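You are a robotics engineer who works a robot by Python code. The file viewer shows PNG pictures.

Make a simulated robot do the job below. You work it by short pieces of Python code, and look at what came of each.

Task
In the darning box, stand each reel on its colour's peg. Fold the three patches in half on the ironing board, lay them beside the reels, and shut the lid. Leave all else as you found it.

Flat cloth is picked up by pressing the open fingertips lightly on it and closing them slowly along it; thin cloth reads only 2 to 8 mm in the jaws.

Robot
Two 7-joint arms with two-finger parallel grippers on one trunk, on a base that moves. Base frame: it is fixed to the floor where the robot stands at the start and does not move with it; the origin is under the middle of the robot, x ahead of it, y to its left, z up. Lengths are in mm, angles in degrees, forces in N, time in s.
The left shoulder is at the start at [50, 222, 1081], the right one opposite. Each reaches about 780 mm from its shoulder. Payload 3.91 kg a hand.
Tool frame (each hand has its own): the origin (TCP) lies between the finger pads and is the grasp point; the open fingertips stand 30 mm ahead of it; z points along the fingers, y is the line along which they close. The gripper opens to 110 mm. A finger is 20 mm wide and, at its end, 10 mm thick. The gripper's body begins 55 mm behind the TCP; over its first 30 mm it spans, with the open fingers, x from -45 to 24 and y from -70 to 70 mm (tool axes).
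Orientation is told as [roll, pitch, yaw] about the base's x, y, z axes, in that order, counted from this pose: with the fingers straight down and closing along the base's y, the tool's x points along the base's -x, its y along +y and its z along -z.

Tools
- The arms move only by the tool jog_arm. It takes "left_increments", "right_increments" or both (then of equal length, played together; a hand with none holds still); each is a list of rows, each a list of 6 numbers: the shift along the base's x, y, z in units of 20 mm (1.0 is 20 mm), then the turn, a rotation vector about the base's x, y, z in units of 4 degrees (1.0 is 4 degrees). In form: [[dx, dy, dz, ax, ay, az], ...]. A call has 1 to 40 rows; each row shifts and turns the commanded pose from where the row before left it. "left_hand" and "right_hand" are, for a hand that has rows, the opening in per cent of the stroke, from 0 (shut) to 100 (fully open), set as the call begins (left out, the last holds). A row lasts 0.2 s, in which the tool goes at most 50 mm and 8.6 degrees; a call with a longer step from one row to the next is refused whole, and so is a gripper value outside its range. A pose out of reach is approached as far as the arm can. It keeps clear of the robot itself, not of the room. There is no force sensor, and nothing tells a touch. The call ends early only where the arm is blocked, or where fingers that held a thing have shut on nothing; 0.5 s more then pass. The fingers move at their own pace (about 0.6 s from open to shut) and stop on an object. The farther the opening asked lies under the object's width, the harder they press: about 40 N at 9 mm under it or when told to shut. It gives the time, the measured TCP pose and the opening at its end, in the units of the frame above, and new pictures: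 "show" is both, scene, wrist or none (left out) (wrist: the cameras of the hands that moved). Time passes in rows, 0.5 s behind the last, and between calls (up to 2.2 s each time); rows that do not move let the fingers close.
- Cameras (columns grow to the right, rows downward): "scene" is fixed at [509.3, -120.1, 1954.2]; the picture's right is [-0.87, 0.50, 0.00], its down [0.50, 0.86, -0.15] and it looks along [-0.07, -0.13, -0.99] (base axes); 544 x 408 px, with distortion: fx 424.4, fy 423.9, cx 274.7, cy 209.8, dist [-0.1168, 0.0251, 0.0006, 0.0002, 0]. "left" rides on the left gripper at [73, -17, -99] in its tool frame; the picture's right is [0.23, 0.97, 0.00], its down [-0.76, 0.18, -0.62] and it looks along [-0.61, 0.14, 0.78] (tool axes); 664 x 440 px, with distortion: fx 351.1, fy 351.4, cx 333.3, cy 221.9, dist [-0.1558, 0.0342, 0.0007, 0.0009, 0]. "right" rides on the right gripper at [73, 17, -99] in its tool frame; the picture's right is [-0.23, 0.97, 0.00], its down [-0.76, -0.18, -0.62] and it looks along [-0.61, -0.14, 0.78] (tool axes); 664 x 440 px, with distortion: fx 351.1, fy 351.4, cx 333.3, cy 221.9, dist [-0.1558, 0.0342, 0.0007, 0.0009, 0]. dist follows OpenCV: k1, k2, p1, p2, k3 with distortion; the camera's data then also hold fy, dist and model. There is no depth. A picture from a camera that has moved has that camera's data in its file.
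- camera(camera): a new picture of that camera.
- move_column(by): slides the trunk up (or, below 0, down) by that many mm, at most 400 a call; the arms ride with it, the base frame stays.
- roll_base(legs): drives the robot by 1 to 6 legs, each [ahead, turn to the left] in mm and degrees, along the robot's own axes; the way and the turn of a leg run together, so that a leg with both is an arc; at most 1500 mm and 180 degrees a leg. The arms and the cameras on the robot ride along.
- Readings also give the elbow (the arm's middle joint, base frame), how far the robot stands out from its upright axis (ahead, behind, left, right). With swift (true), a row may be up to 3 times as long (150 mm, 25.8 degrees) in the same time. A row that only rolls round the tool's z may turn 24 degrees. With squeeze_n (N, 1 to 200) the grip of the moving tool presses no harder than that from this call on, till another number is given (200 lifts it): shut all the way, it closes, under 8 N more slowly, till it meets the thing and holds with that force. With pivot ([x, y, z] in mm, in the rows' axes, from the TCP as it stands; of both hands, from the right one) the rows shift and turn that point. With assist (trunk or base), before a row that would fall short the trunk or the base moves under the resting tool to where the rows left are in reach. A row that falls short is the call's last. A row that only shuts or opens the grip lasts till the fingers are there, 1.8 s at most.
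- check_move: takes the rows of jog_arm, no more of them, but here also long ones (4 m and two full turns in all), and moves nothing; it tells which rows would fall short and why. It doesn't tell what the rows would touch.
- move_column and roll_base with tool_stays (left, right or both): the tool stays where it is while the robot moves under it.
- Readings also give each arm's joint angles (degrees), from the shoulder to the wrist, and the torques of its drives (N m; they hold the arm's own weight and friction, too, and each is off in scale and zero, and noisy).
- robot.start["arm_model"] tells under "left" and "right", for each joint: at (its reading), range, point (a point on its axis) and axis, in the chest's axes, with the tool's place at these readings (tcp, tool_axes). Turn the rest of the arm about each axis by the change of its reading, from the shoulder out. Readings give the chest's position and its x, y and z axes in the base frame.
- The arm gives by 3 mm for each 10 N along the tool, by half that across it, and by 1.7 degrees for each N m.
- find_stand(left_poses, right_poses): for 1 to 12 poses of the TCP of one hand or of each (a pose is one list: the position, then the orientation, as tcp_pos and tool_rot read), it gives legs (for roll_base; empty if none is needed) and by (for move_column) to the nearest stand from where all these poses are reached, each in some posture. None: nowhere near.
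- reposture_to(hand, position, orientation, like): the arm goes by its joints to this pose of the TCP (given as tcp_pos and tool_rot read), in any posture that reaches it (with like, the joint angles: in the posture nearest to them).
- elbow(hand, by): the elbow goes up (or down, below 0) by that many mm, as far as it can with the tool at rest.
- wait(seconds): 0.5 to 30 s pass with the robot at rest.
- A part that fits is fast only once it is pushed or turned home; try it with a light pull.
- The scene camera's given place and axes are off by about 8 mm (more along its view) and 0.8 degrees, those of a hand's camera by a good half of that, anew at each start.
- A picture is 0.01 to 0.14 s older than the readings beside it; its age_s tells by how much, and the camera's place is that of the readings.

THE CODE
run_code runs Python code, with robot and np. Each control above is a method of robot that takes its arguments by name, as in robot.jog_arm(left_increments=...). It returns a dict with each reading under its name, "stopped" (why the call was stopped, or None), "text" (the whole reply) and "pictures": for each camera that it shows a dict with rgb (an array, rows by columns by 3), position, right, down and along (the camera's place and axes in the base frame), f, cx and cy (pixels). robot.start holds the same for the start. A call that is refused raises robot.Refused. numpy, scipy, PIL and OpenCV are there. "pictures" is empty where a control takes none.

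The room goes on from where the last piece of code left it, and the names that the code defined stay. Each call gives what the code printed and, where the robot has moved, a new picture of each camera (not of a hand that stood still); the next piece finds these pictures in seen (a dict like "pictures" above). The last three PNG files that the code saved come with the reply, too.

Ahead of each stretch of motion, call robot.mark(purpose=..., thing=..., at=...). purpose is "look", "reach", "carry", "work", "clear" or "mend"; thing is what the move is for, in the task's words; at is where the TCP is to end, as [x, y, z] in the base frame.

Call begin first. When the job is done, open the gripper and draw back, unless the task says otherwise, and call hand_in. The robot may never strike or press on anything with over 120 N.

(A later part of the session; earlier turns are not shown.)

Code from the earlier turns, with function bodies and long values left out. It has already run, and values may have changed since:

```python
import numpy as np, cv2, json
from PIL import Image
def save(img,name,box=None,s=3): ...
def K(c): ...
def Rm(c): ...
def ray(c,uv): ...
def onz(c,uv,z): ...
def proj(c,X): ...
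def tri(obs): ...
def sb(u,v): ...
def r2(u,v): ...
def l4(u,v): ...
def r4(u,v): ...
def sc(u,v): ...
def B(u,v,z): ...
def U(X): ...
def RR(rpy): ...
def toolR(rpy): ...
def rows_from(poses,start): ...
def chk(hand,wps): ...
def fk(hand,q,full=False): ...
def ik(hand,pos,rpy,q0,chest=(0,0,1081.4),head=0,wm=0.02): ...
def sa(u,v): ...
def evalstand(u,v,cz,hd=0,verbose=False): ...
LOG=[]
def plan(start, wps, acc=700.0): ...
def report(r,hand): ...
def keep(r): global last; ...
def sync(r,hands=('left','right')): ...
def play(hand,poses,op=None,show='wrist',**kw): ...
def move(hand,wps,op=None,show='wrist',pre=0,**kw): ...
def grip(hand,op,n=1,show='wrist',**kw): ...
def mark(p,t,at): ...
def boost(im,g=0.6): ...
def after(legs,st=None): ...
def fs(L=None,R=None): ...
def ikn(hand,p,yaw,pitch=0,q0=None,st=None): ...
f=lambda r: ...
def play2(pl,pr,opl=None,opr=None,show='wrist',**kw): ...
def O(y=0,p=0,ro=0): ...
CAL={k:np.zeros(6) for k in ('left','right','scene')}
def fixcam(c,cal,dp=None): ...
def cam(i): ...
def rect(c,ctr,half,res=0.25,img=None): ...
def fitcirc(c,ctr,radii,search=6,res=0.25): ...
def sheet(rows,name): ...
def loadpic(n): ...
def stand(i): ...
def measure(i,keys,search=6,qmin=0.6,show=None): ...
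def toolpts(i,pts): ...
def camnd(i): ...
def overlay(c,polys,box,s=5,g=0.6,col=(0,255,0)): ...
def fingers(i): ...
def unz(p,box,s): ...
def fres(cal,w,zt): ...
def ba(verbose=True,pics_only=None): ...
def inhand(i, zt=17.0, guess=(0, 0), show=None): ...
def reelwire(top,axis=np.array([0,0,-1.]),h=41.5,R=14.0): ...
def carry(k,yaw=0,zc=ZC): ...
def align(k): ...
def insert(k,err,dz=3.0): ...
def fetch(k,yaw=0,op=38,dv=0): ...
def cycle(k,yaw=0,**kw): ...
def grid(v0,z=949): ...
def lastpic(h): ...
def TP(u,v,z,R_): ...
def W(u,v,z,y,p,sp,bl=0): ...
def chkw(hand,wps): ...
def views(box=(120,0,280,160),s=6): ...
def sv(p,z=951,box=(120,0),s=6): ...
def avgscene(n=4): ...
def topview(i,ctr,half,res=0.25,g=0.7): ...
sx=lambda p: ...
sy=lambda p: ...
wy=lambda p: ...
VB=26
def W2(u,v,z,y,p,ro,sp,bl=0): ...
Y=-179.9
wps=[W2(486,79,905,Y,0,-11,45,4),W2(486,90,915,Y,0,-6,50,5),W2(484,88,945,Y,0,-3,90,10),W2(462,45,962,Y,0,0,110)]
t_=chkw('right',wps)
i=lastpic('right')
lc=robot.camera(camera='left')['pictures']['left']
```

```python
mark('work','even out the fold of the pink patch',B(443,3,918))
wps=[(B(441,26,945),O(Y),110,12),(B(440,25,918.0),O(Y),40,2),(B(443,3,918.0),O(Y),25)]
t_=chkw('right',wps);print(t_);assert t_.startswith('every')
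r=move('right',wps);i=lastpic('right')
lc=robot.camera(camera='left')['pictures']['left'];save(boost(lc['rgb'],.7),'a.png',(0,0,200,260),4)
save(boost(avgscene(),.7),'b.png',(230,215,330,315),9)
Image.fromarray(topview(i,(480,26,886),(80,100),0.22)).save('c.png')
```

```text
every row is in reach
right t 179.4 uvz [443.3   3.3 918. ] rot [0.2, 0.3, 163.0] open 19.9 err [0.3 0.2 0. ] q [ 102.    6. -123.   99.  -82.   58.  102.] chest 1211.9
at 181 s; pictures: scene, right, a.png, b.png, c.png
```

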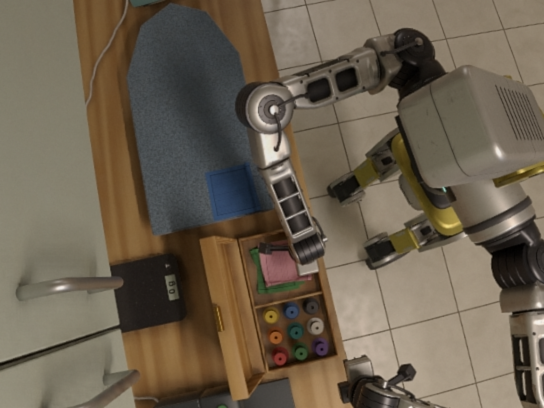

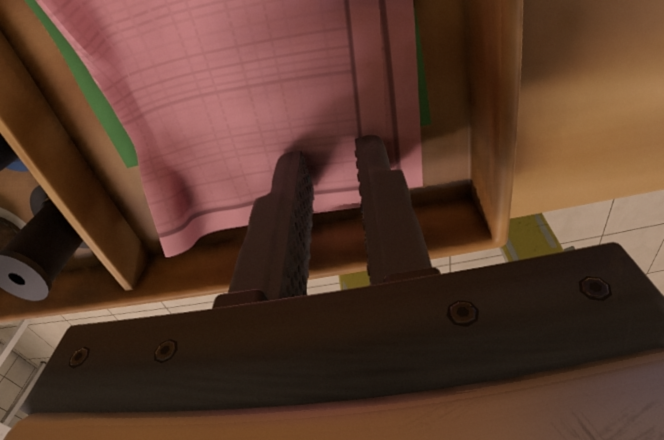

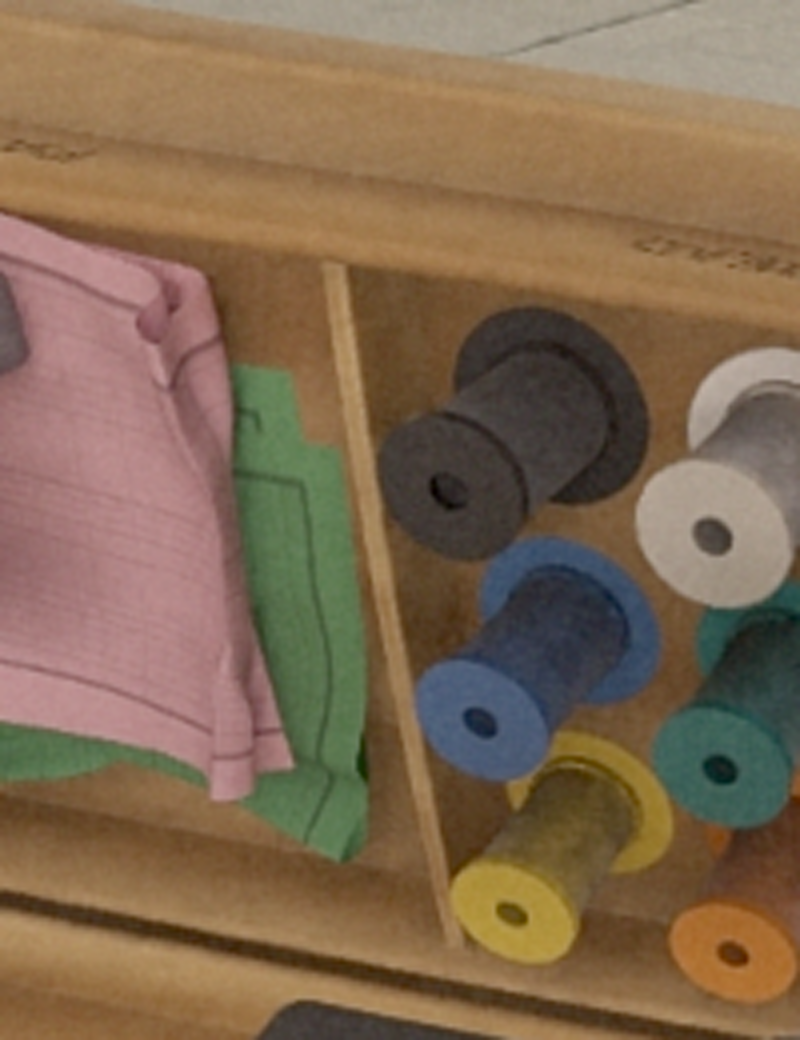

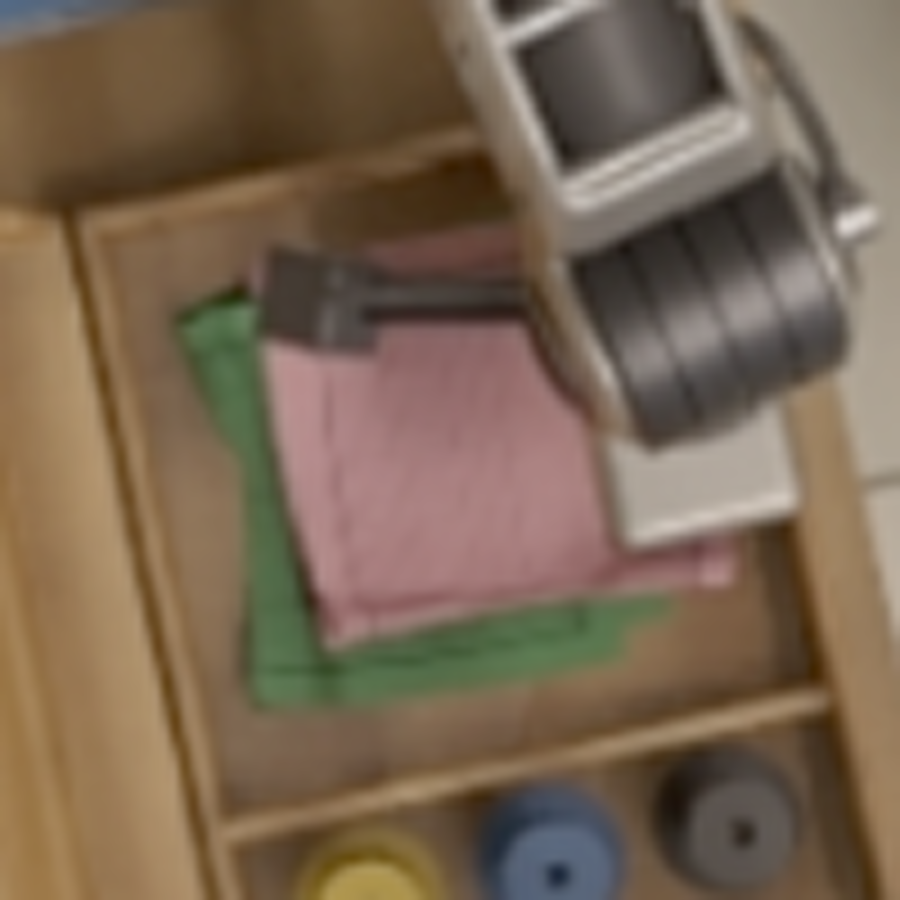

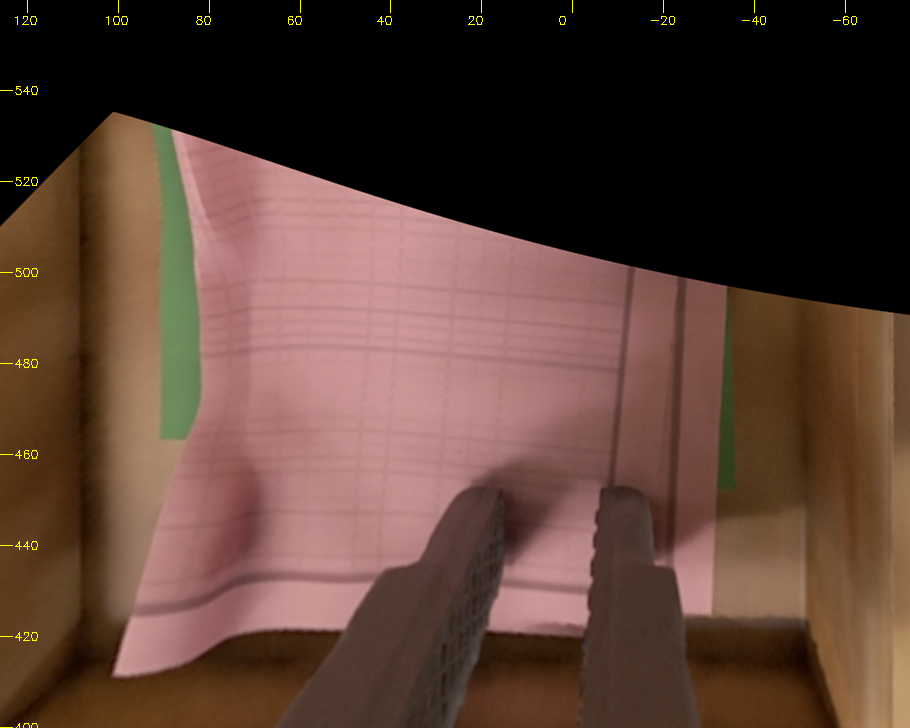

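```python
lcc=fixcam(lc,CAL['left']);X,e=tri([(lcc,unz((165,385),(0,0),4)),(camnd(i),(164,238))]);print('pink crease top',U(X),e)
for p in ((610,410),(720,780),(590,440),(685,800)): print(U(onz(cam(0),unz(p,(170,110),8),966)))
mark('reach','blue patch',B(527,-171,1014))
wps=[(B(443,3,975),O(Y),120,20),(B(470,-70,1035),O(-150),215,30),(B(527,-171,1035),O(-90),215,15),(B(527,-171,1014),O(-90),90)]
t_=chkw('right',wps);print(t_);assert t_.startswith('every')
r=move('right',wps,op=24);i=lastpic('right')
save(boost(LOG[i]['c']['rgb'],.6),'a.png',(150,0,610,300),3)
save(boost(avgscene(),.7),'b.png',(230,215,330,315),9)
Image.fromarray(topview(i,(560,-171,962),(90,90),0.2,0.6)).save('c.png')
```

```text
pink crease top [442.   74.6 910.8] [1.3010109609009173, 1.3010109609009433]
[ 526.5 -231.6  966. ]
[ 518.  -115.1  966. ]
[ 534.2 -223.9  966. ]
[ 529.3 -111.6  966. ]
every row is in reach
right t 184.2 uvz [ 527.4 -170.7 1014.3] rot [0.0, 0.1, -107.3] open 23.8 err [0.5 0.2 0.3] q [ 109.   45. -115.  111.  -81.   75.  -14.] chest 1211.9
at 184 s; pictures: scene, right, a.png, b.png, c.png
```

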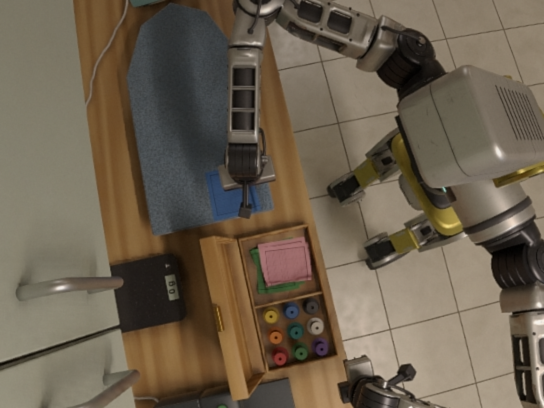

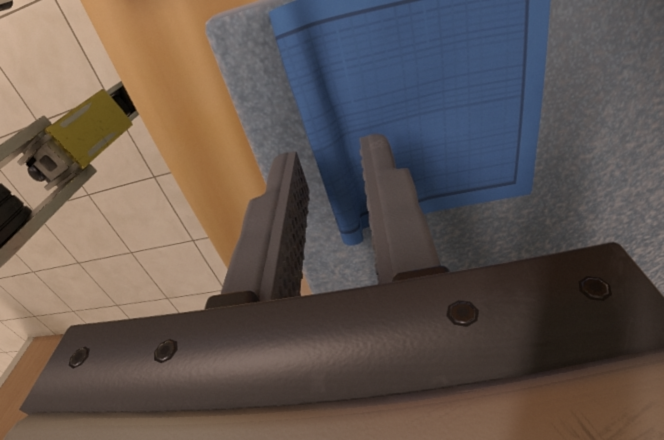

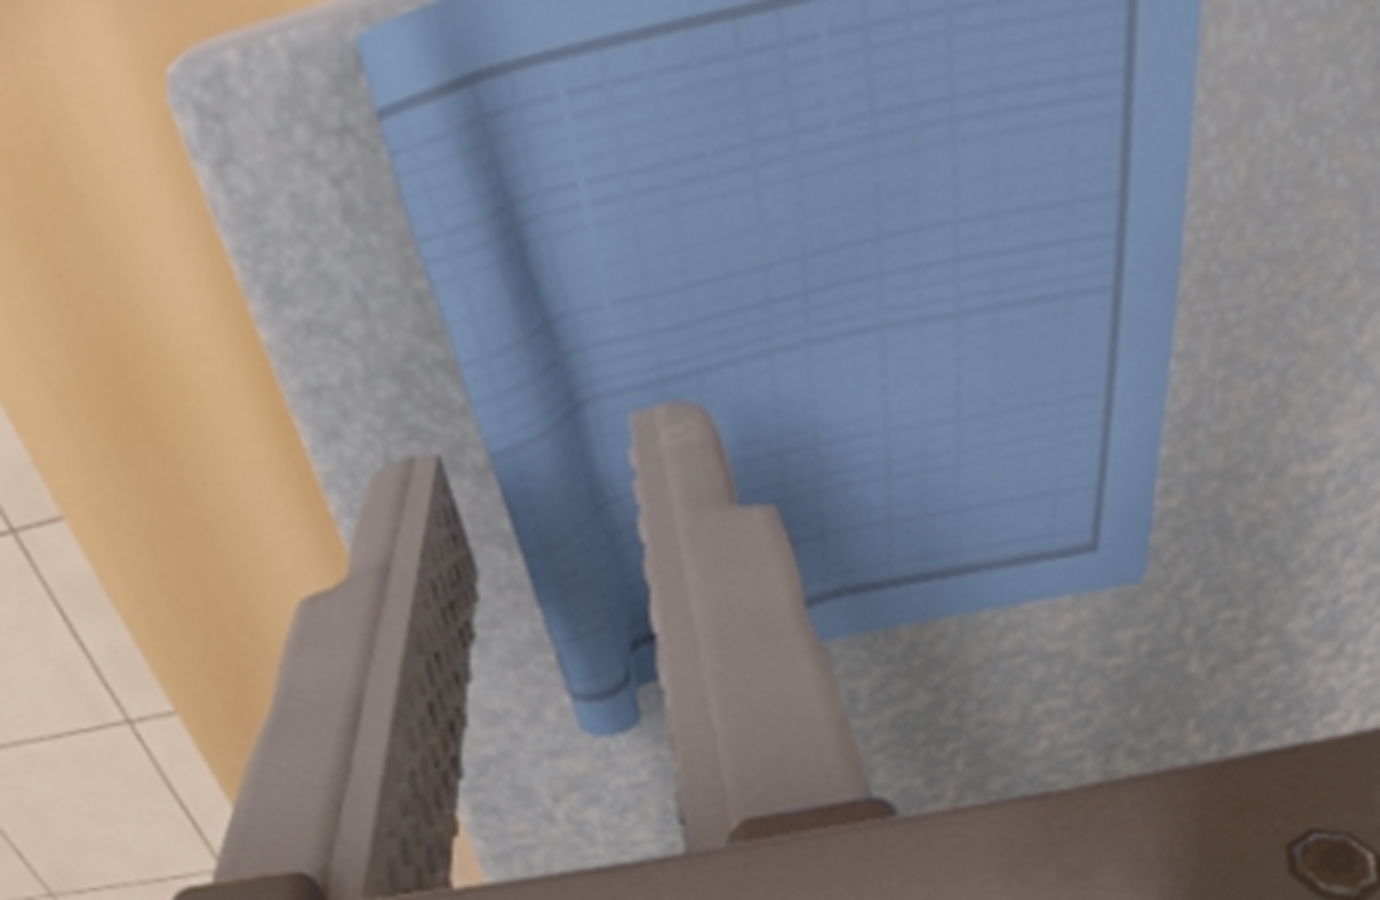

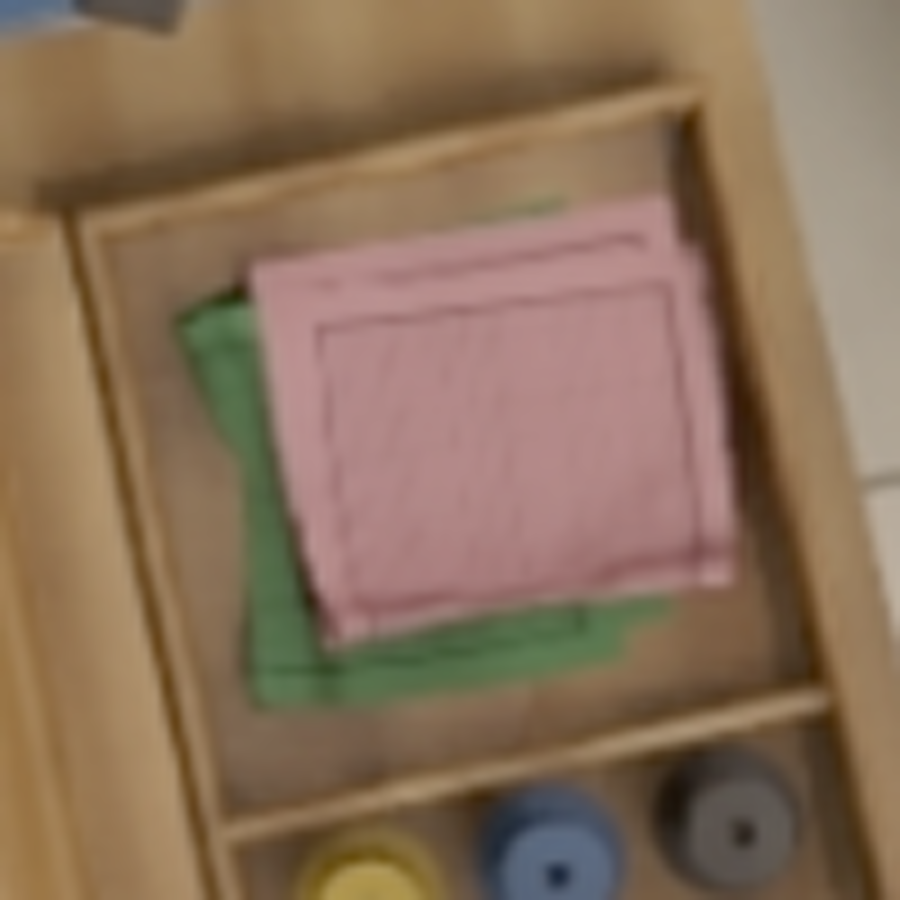

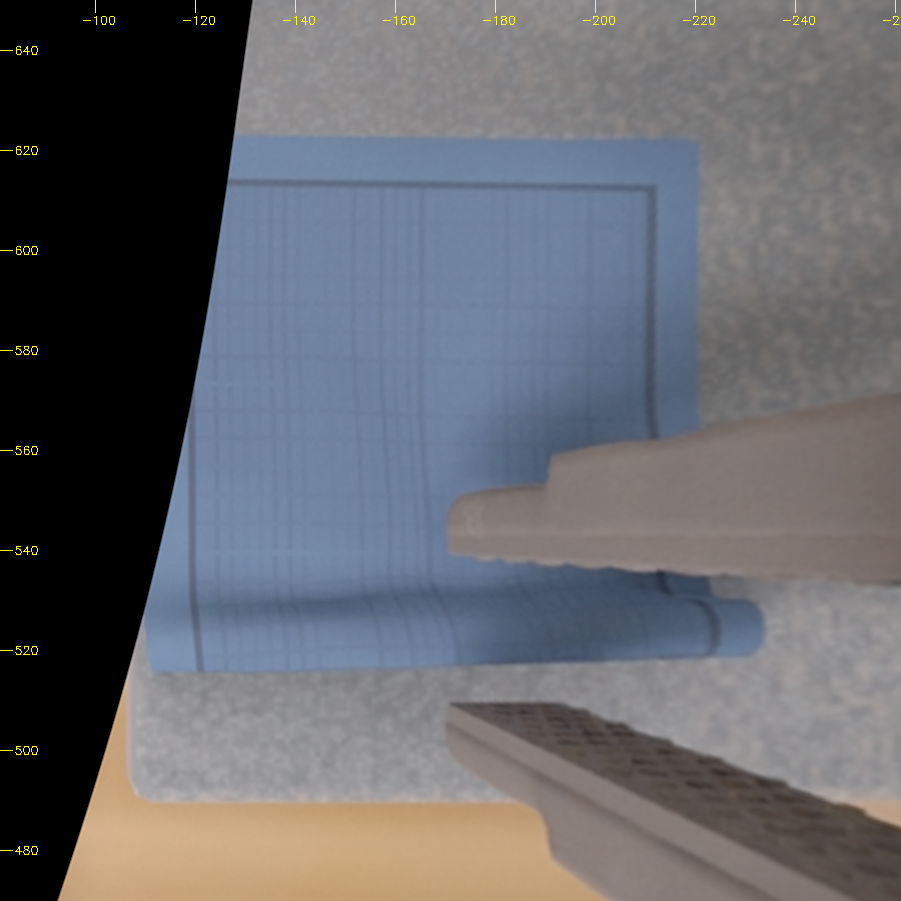

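```python
mark('reach','blue patch',B(526,-170.5,987))
r=move('right',[(B(526,-170.5,987),O(-90),60)],show='none')
r=grip('right',0,squeeze_n=20);i=lastpic('right')
Image.fromarray(topview(i,(560,-171,950),(90,90),0.2,0.6)).save('c.png')
assert 1<r['right_opening']<8
VB2=19
wps=[W(531,-171,1000,-90,0,110,20),W(535,-171,1075,-90,0,150,30),W(420,-120,1078,-90,0,220,45),W(376,-5,1045,-90,0,190,30),W(376,VB2,1003,-90,0,110)]
t_=chkw('right',wps);print(t_);assert t_.startswith('every')
mark('carry','blue patch into the darning box',TP(530,VB2,908,O(-90,8)))
r=move('right',wps);i=lastpic('right')
lc=robot.camera(camera='left')['pictures']['left'];save(boost(lc['rgb'],.7),'a.png',(0,0,200,260),4)
save(boost(LOG[i]['c']['rgb'],.6),'b.png',(250,0,450,220),4)
```

```text
right t 185.1 uvz [ 526.  -170.4  987.2] rot [0.0, 0.0, -107.4] open 23.8 err [-0.   0.1  0.2] q [ 107.   44. -118.  111.  -84.   71.  -12.] chest 1211.9  
right t 186.3 uvz [ 526.9 -170.4  987.5] rot [0.1, 0.0, -107.4] open 1.8 err [ 0.9 -0.2  0.5] q [ 107.   44. -118.  111.  -84.   71.  -13.] chest 1211.9  
every row is in reach
right t 189.3 uvz [ 376.3   19.4 1032.9] rot [0.1, 0.0, -107.4] open 1.8 err [ 0.4  0.3 -0.1] q [ 113.    6. -108.  109.  -73.   69.   22.] chest 1211.7
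at 189 s; pictures: scene, right, c.png, a.png, b.png
```

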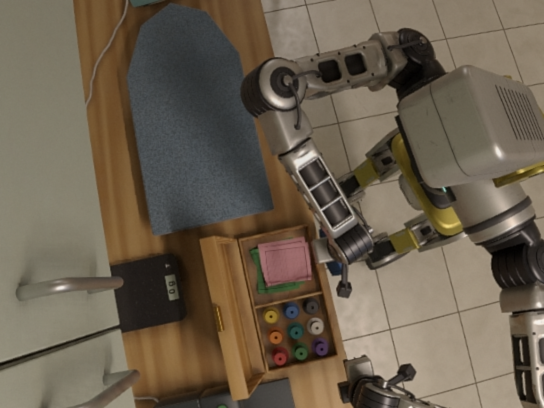

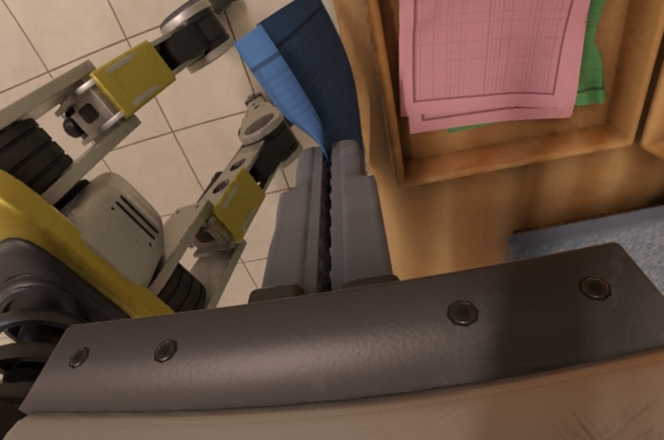

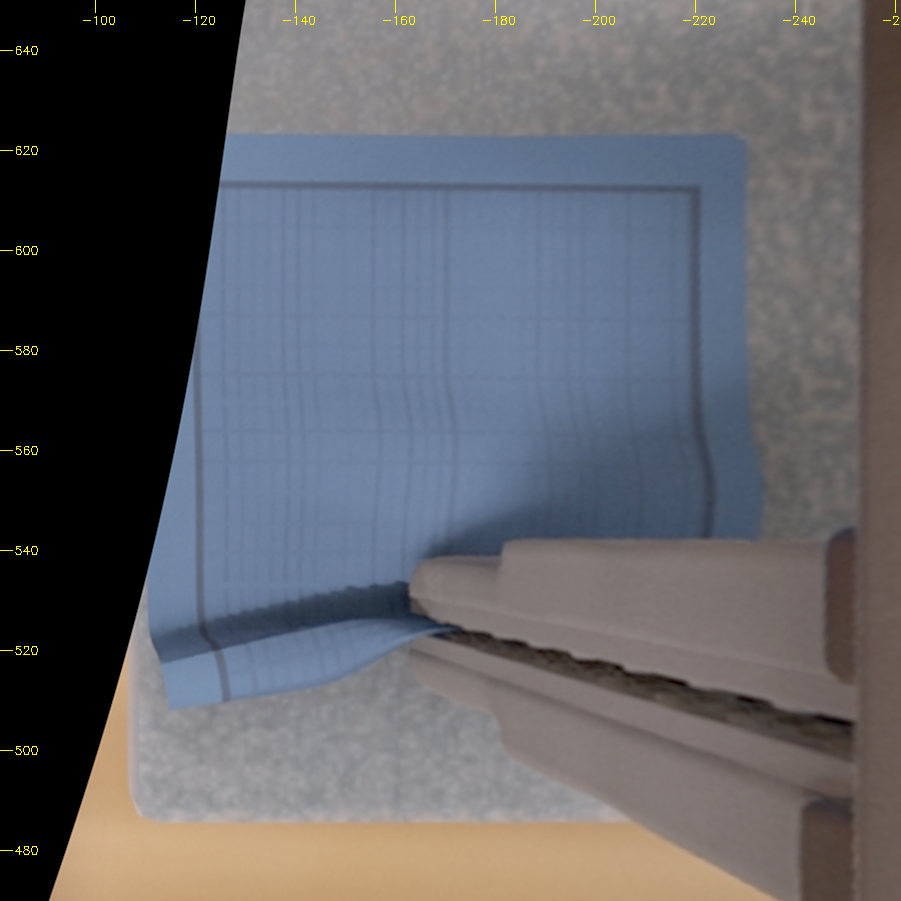

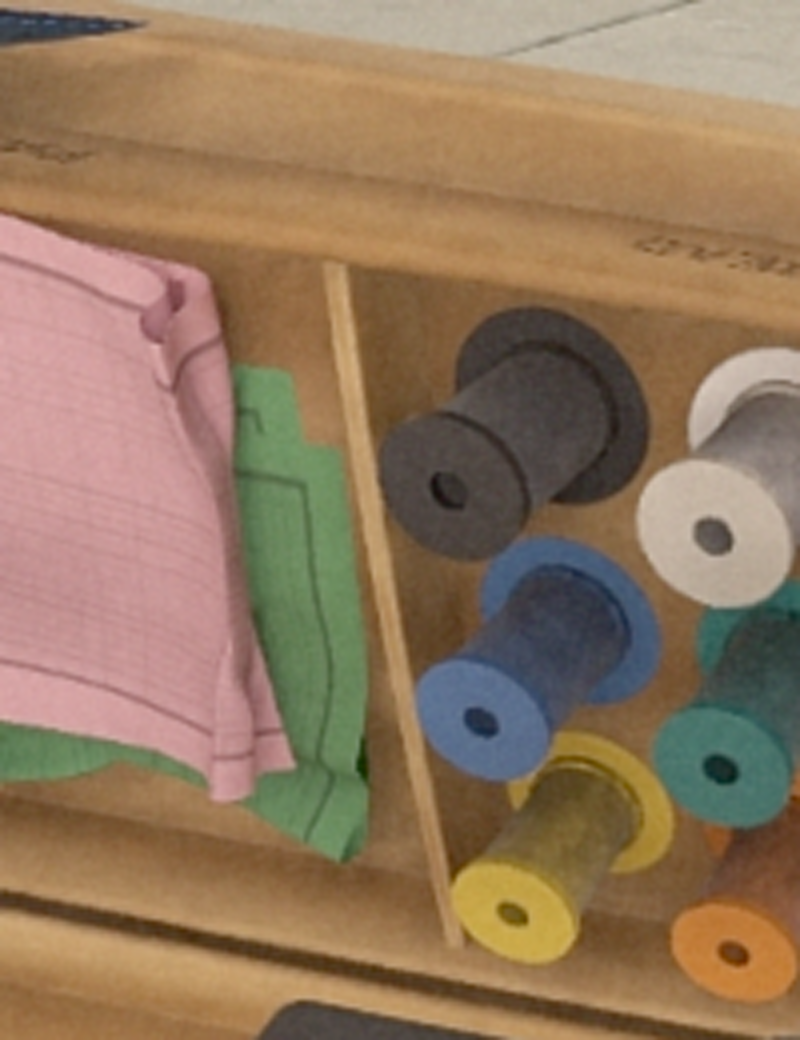

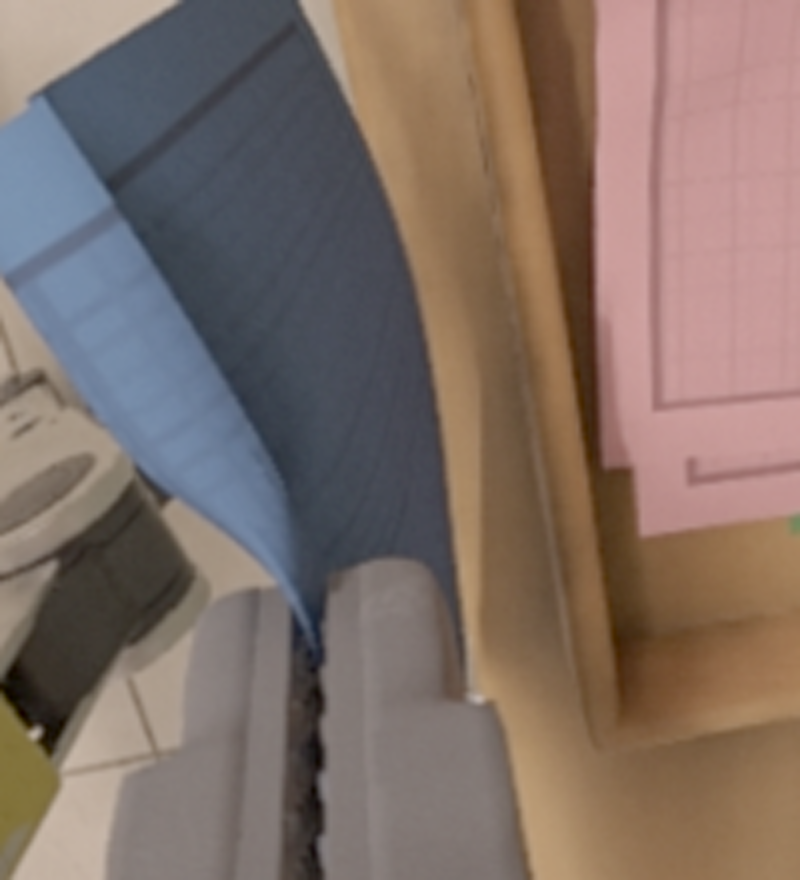

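```python
wps=[W(384,VB2,991,-90,0,70,8),W(440,VB2,985,-90,3,100,20),W(494,VB2,950,-90,8,110,20),W(518,VB2,917,-90,9,85,8),W(530,VB2,907,-90,8,55)]
t_=chkw('right',wps);print(t_);assert t_.startswith('every')
r=move('right',wps);i=lastpic('right')
lc=robot.camera(camera='left')['pictures']['left'];save(boost(lc['rgb'],.7),'a.png',(0,0,200,260),4)
save(boost(LOG[i]['c']['rgb'],.6),'b.png',(40,0,480,300),3)
Image.fromarray(topview(i,(500,26,892),(100,100),0.22,0.6)).save('c.png')
```

```text
every row is in reach
right t 192.3 uvz [534.6  19.9 936.8] rot [-8.0, 0.0, -107.3] open 1.8 err [0.6 0.7 0.1] q [  93.    7. -113.   71.  -71.   72.  -16.] chest 1211.7
at 192 s; pictures: scene, right, a.png, b.png, c.png
```

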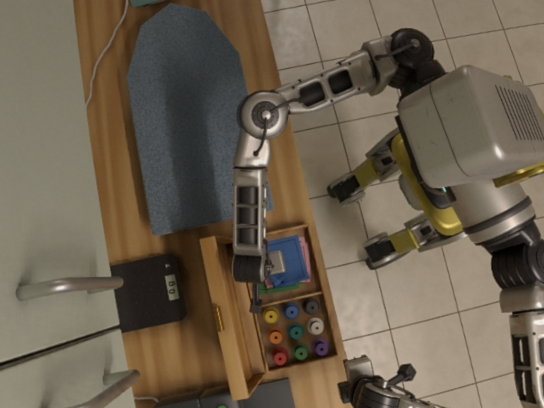

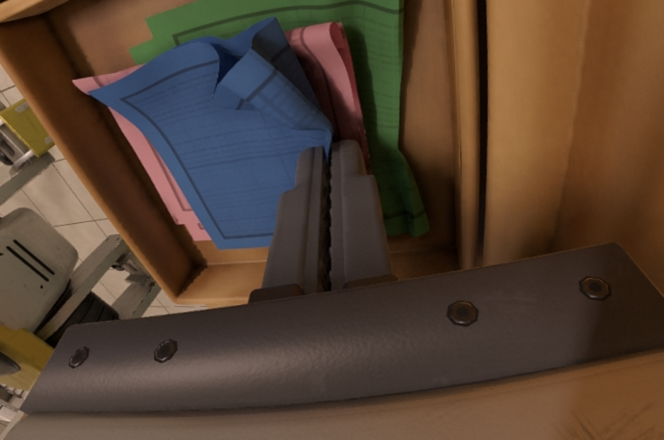

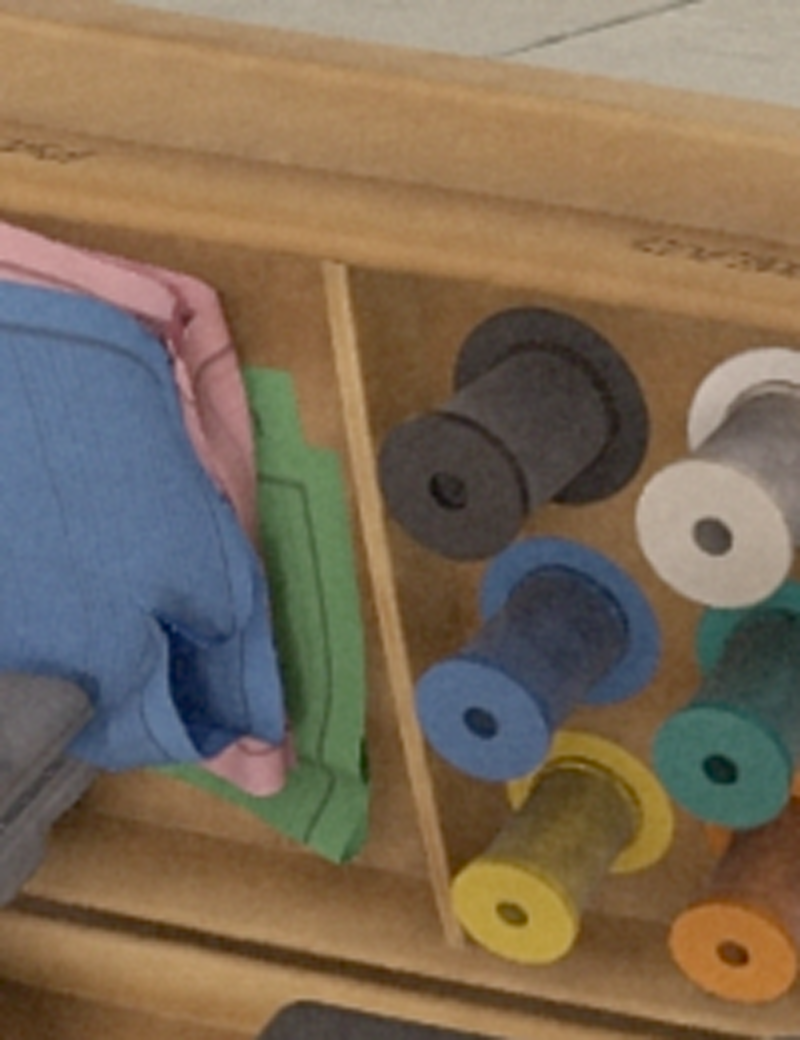

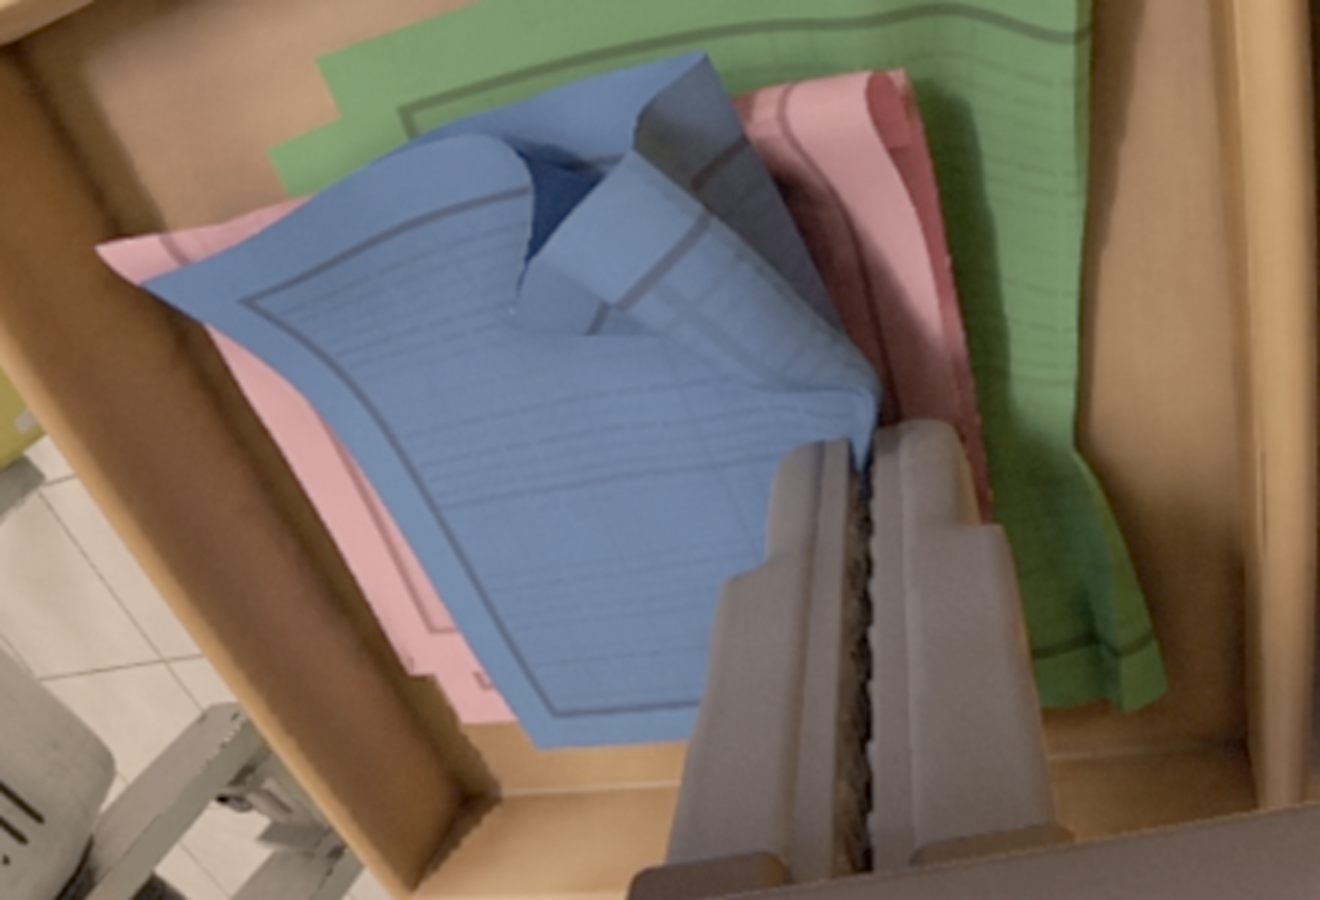

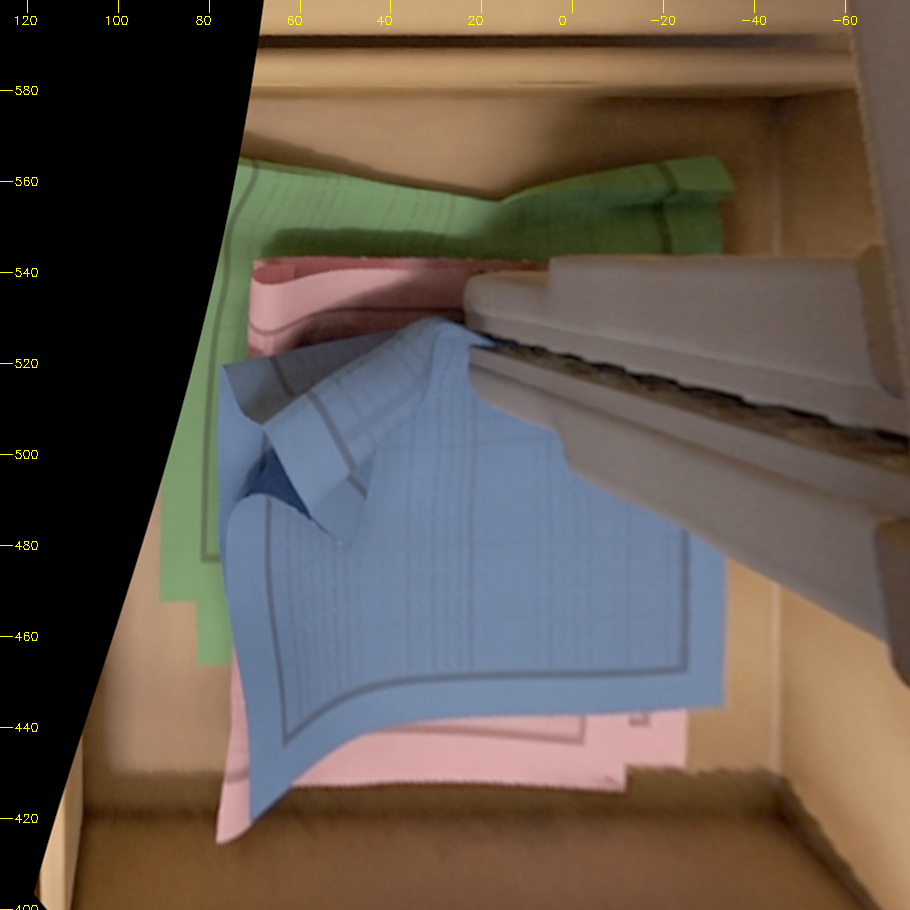

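```python
lcc=fixcam(lc,CAL['left']);c=camnd(i);bx=lambda p:unz(p,(40,0),3)
for a,b in (((285,745),(706,55)),((200,762),(632,152)),((160,620),(516,318))):
    X,e=tri([(lcc,unz(a,(0,0),4)),(c,bx(b))]);print(U(X),np.round(e,1))
mark('clear','blue patch',TP(500,40,965,O(-90,0)))
r=grip('right',16,show='none')
wps=[W(546,VB2+2,910,-90,3,45,4),W(561,VB2+3,920,-90,-5,50,4),W(556,VB2+4,945,-90,-7,80,10),W(500,40,968,-90,-3,120)]
t_=chkw('right',wps);print(t_);assert t_.startswith('every')
r=move('right',wps);i=lastpic('right')
lc=robot.camera(camera='left')['pictures']['left'];save(boost(lc['rgb'],.7),'a.png',(0,0,200,260),4)
save(boost(LOG[i]['c']['rgb'],.6),'b.png',(100,0,540,300),3)
Image.fromarray(topview(i,(500,26,900),(100,100),0.22,0.6)).save('c.png')
```

```text
[525.9  79.7 908.4] [1.5 1.5]
[520.6  73.3 925.8] [0. 0.]
[495.3  58.7 912.9] [2.6 2.6]
right t 193.1 uvz [535.3  19.3 936.9] rot [-8.0, 0.0, -107.4] open 15.7 err [1.1 0.  0.2] q [  93.    7. -113.   71.  -71.   72.  -16.] chest 1211.7  
every row is in reach
right t 196.1 uvz [498.9  39.9 998.6] rot [3.2, 0.2, -107.3] open 15.7 err [ 0.4 -0.3  0.6] q [ 105.    5. -113.   86.  -76.   70.    1.] chest 1212.8
at 196 s; pictures: scene, right, a.png, b.png, c.png
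```

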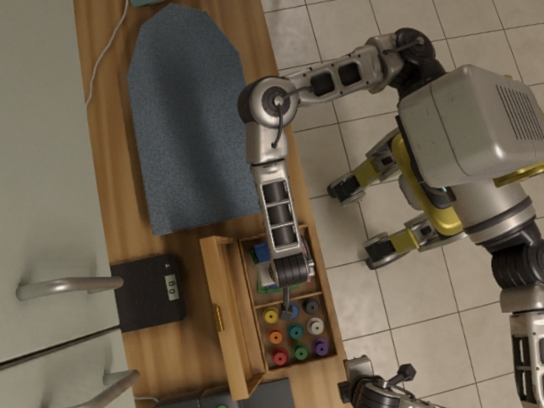

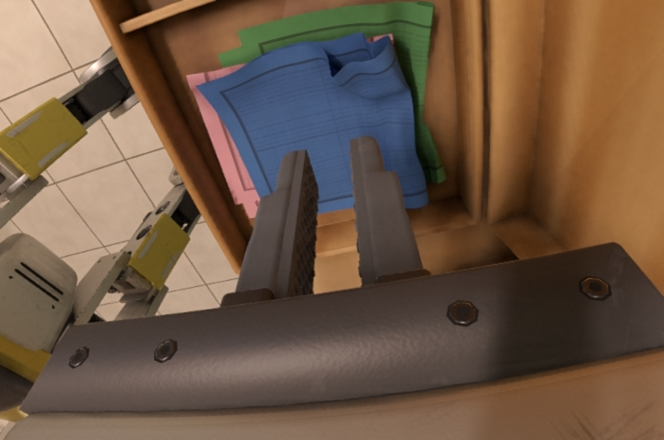

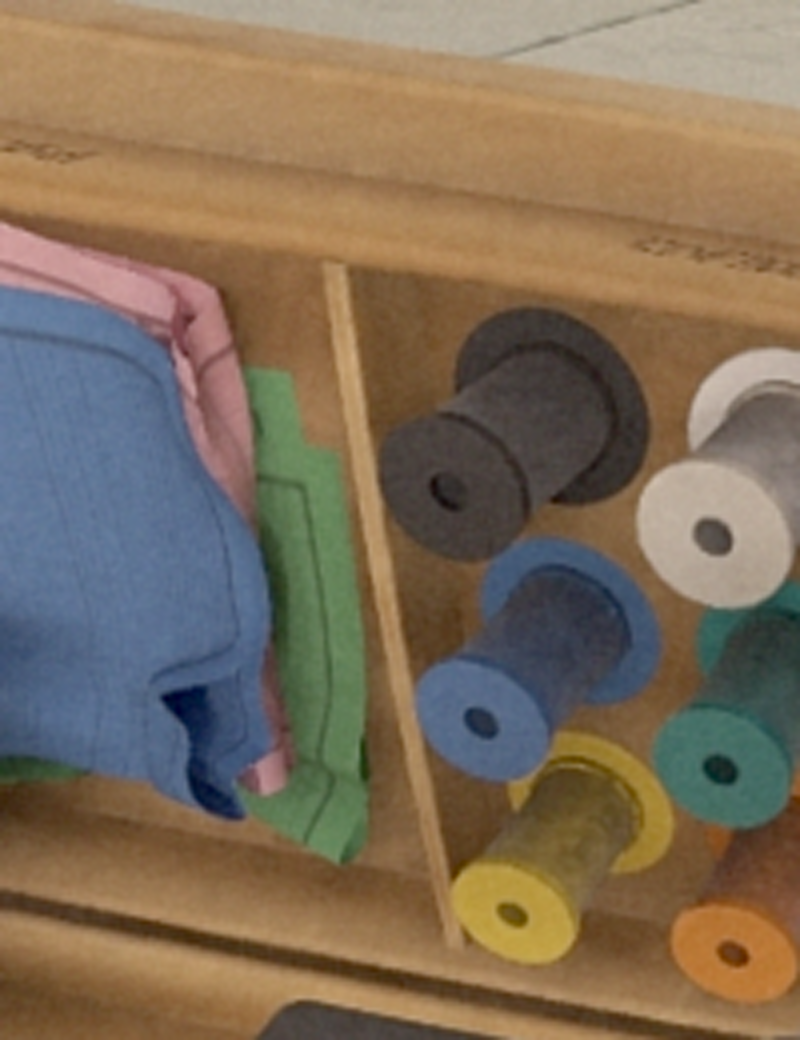

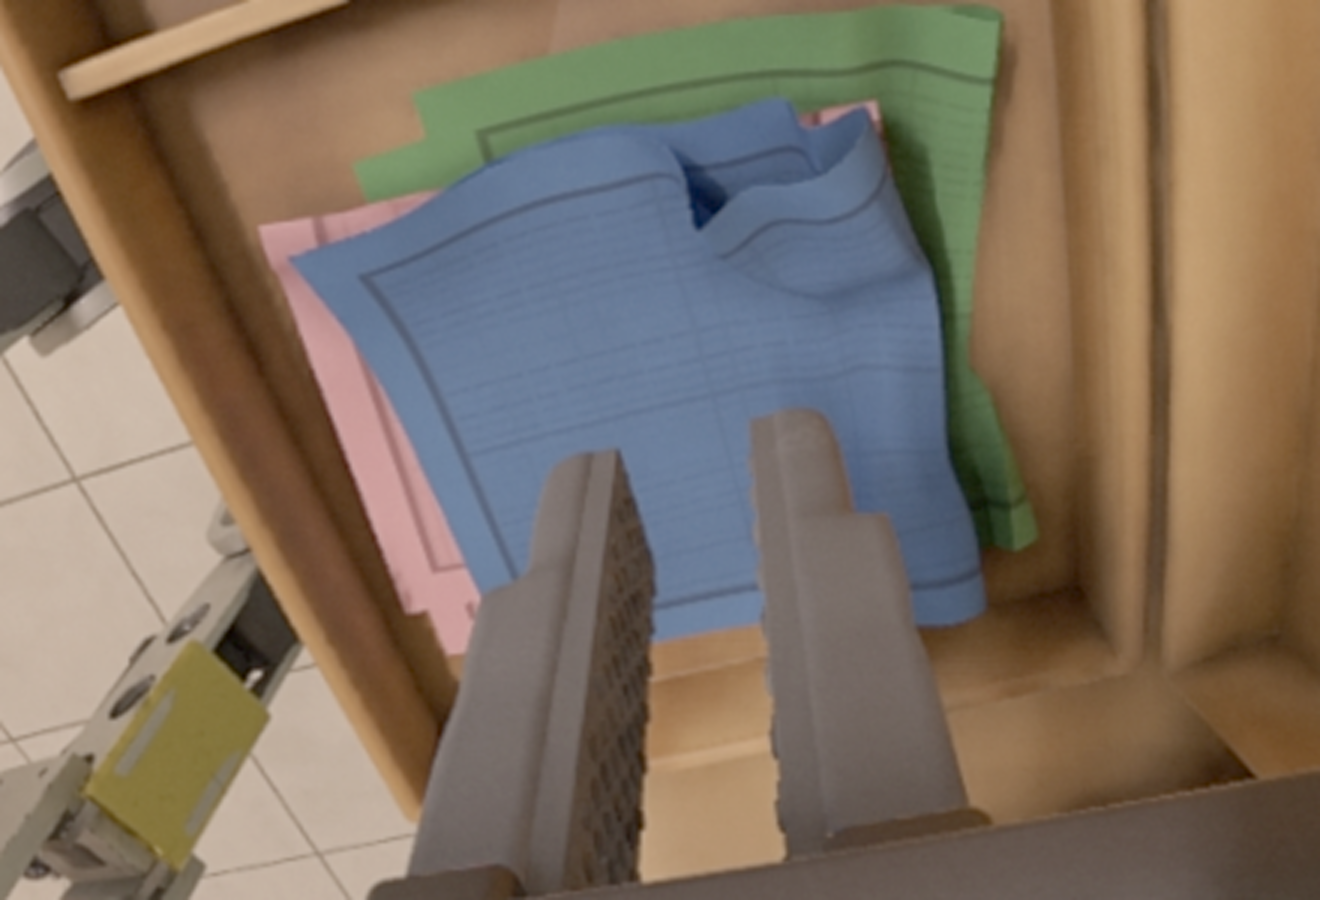

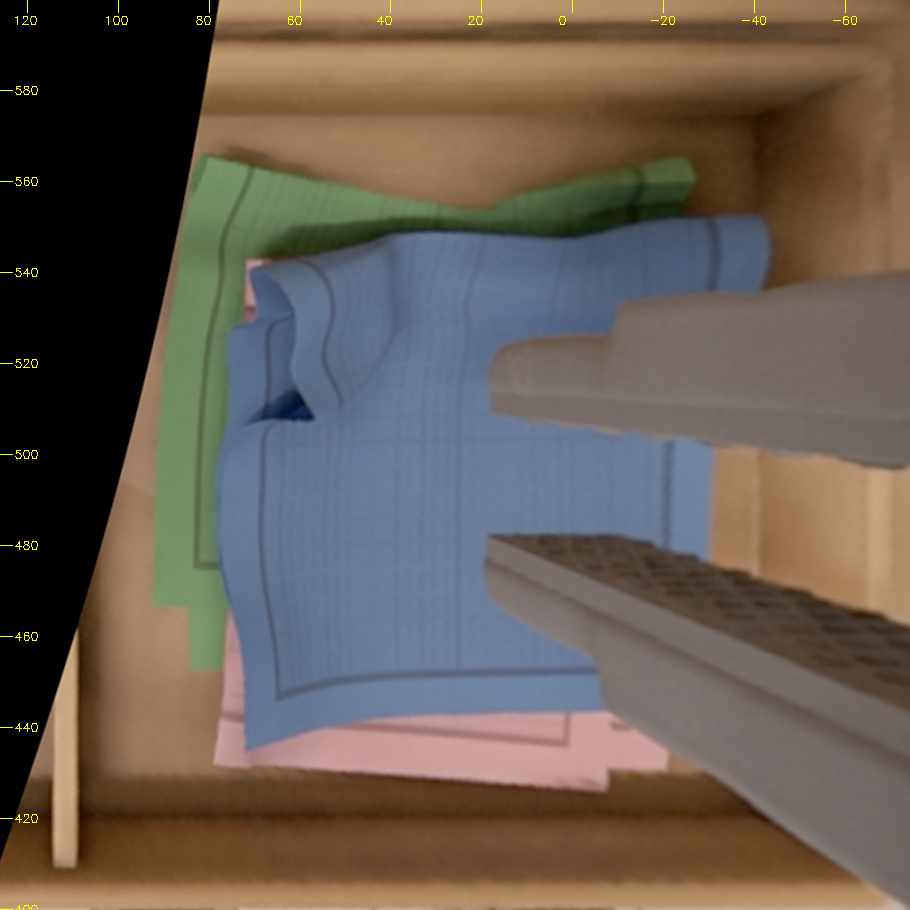

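```python
lcc=fixcam(lc,CAL['left']);c=camnd(i);bx=lambda p:unz(p,(100,0),3)
for n,a,b in (('crease end',(243,815),(866,108)),('notch',(160,697),(700,232)),('near corner',(165,345),(291,258)),('green crease',(352,858),(1000,12))):
    X,e=tri([(lcc,unz(a,(0,0),4)),(c,bx(b))]);print(n,U(X),np.round(e,1))
save(boost(np.mean([robot.camera(camera='left')['pictures']['left']['rgb'] for _ in range(3)],0).astype(np.uint8),.6),'a.png',(0,50,110,230),6)
```

```text
crease end [537.9  75.1 920.7] [0.4 0.4]
notch [508.9  62.7 920.9] [0.8 0.8]
near corner [437.4  72.8 905.3] [0.1 0.1]
green crease [567.3  81.7 896.8] [0.6 0.6]
at 196 s; pictures: a.png
```

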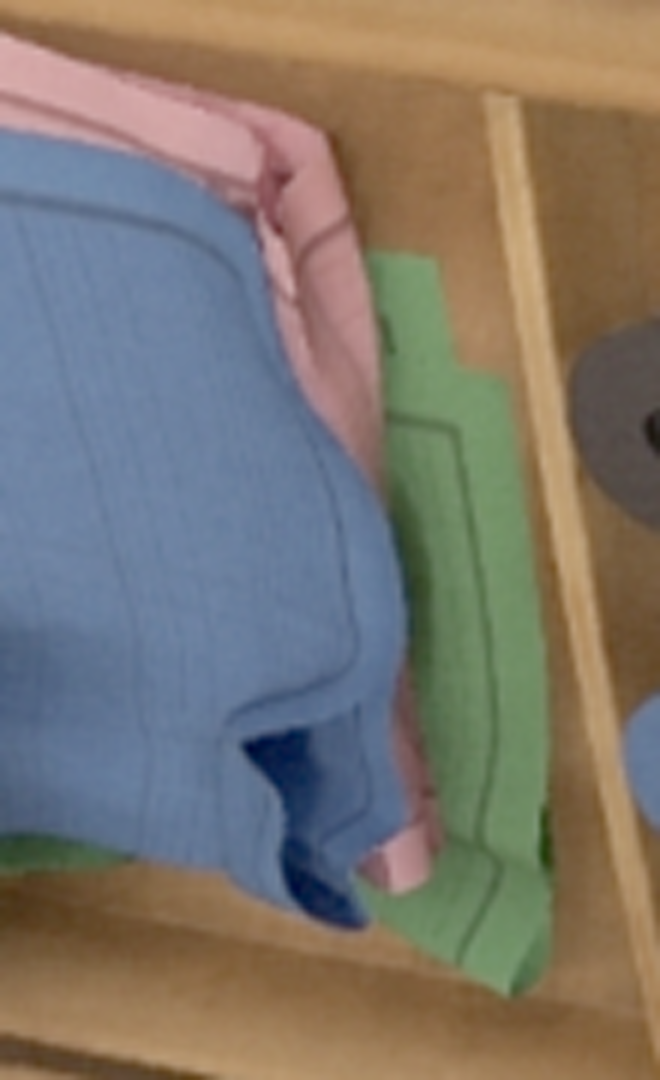

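```python
mark('work','smooth the blue patch flat',TP(556,58,908,O(-90,-5)))
wps=[W(490,58,925,-90,0,90,10),W(525,58,911,-90,-2,55,8),W(556,58,908,-90,-5,45,4),W(552,56,940,-90,-7,80,10),W(500,30,975,-90,-3,130)]
t_=chkw('right',wps);print(t_);assert t_.startswith('every')
r=move('right',wps);i=lastpic('right')
lc=robot.camera(camera='left')['pictures']['left'];save(boost(lc['rgb'],.6),'a.png',(0,50,110,230),6)
save(boost(LOG[i]['c']['rgb'],.6),'b.png',(100,0,540,300),3)
Image.fromarray(topview(i,(500,26,900),(100,100),0.22,0.6)).save('c.png')
```

```text
every row is in reach
right t 199.5 uvz [ 499.3   29.9 1005.3] rot [3.2, -0.1, -107.2] open 15.7 err [ 0.8 -0.3  0.3] q [ 107.    7. -114.   88.  -75.   70.    1.] chest 1211.3
at 200 s; pictures: scene, right, a.png, b.png, c.png
```

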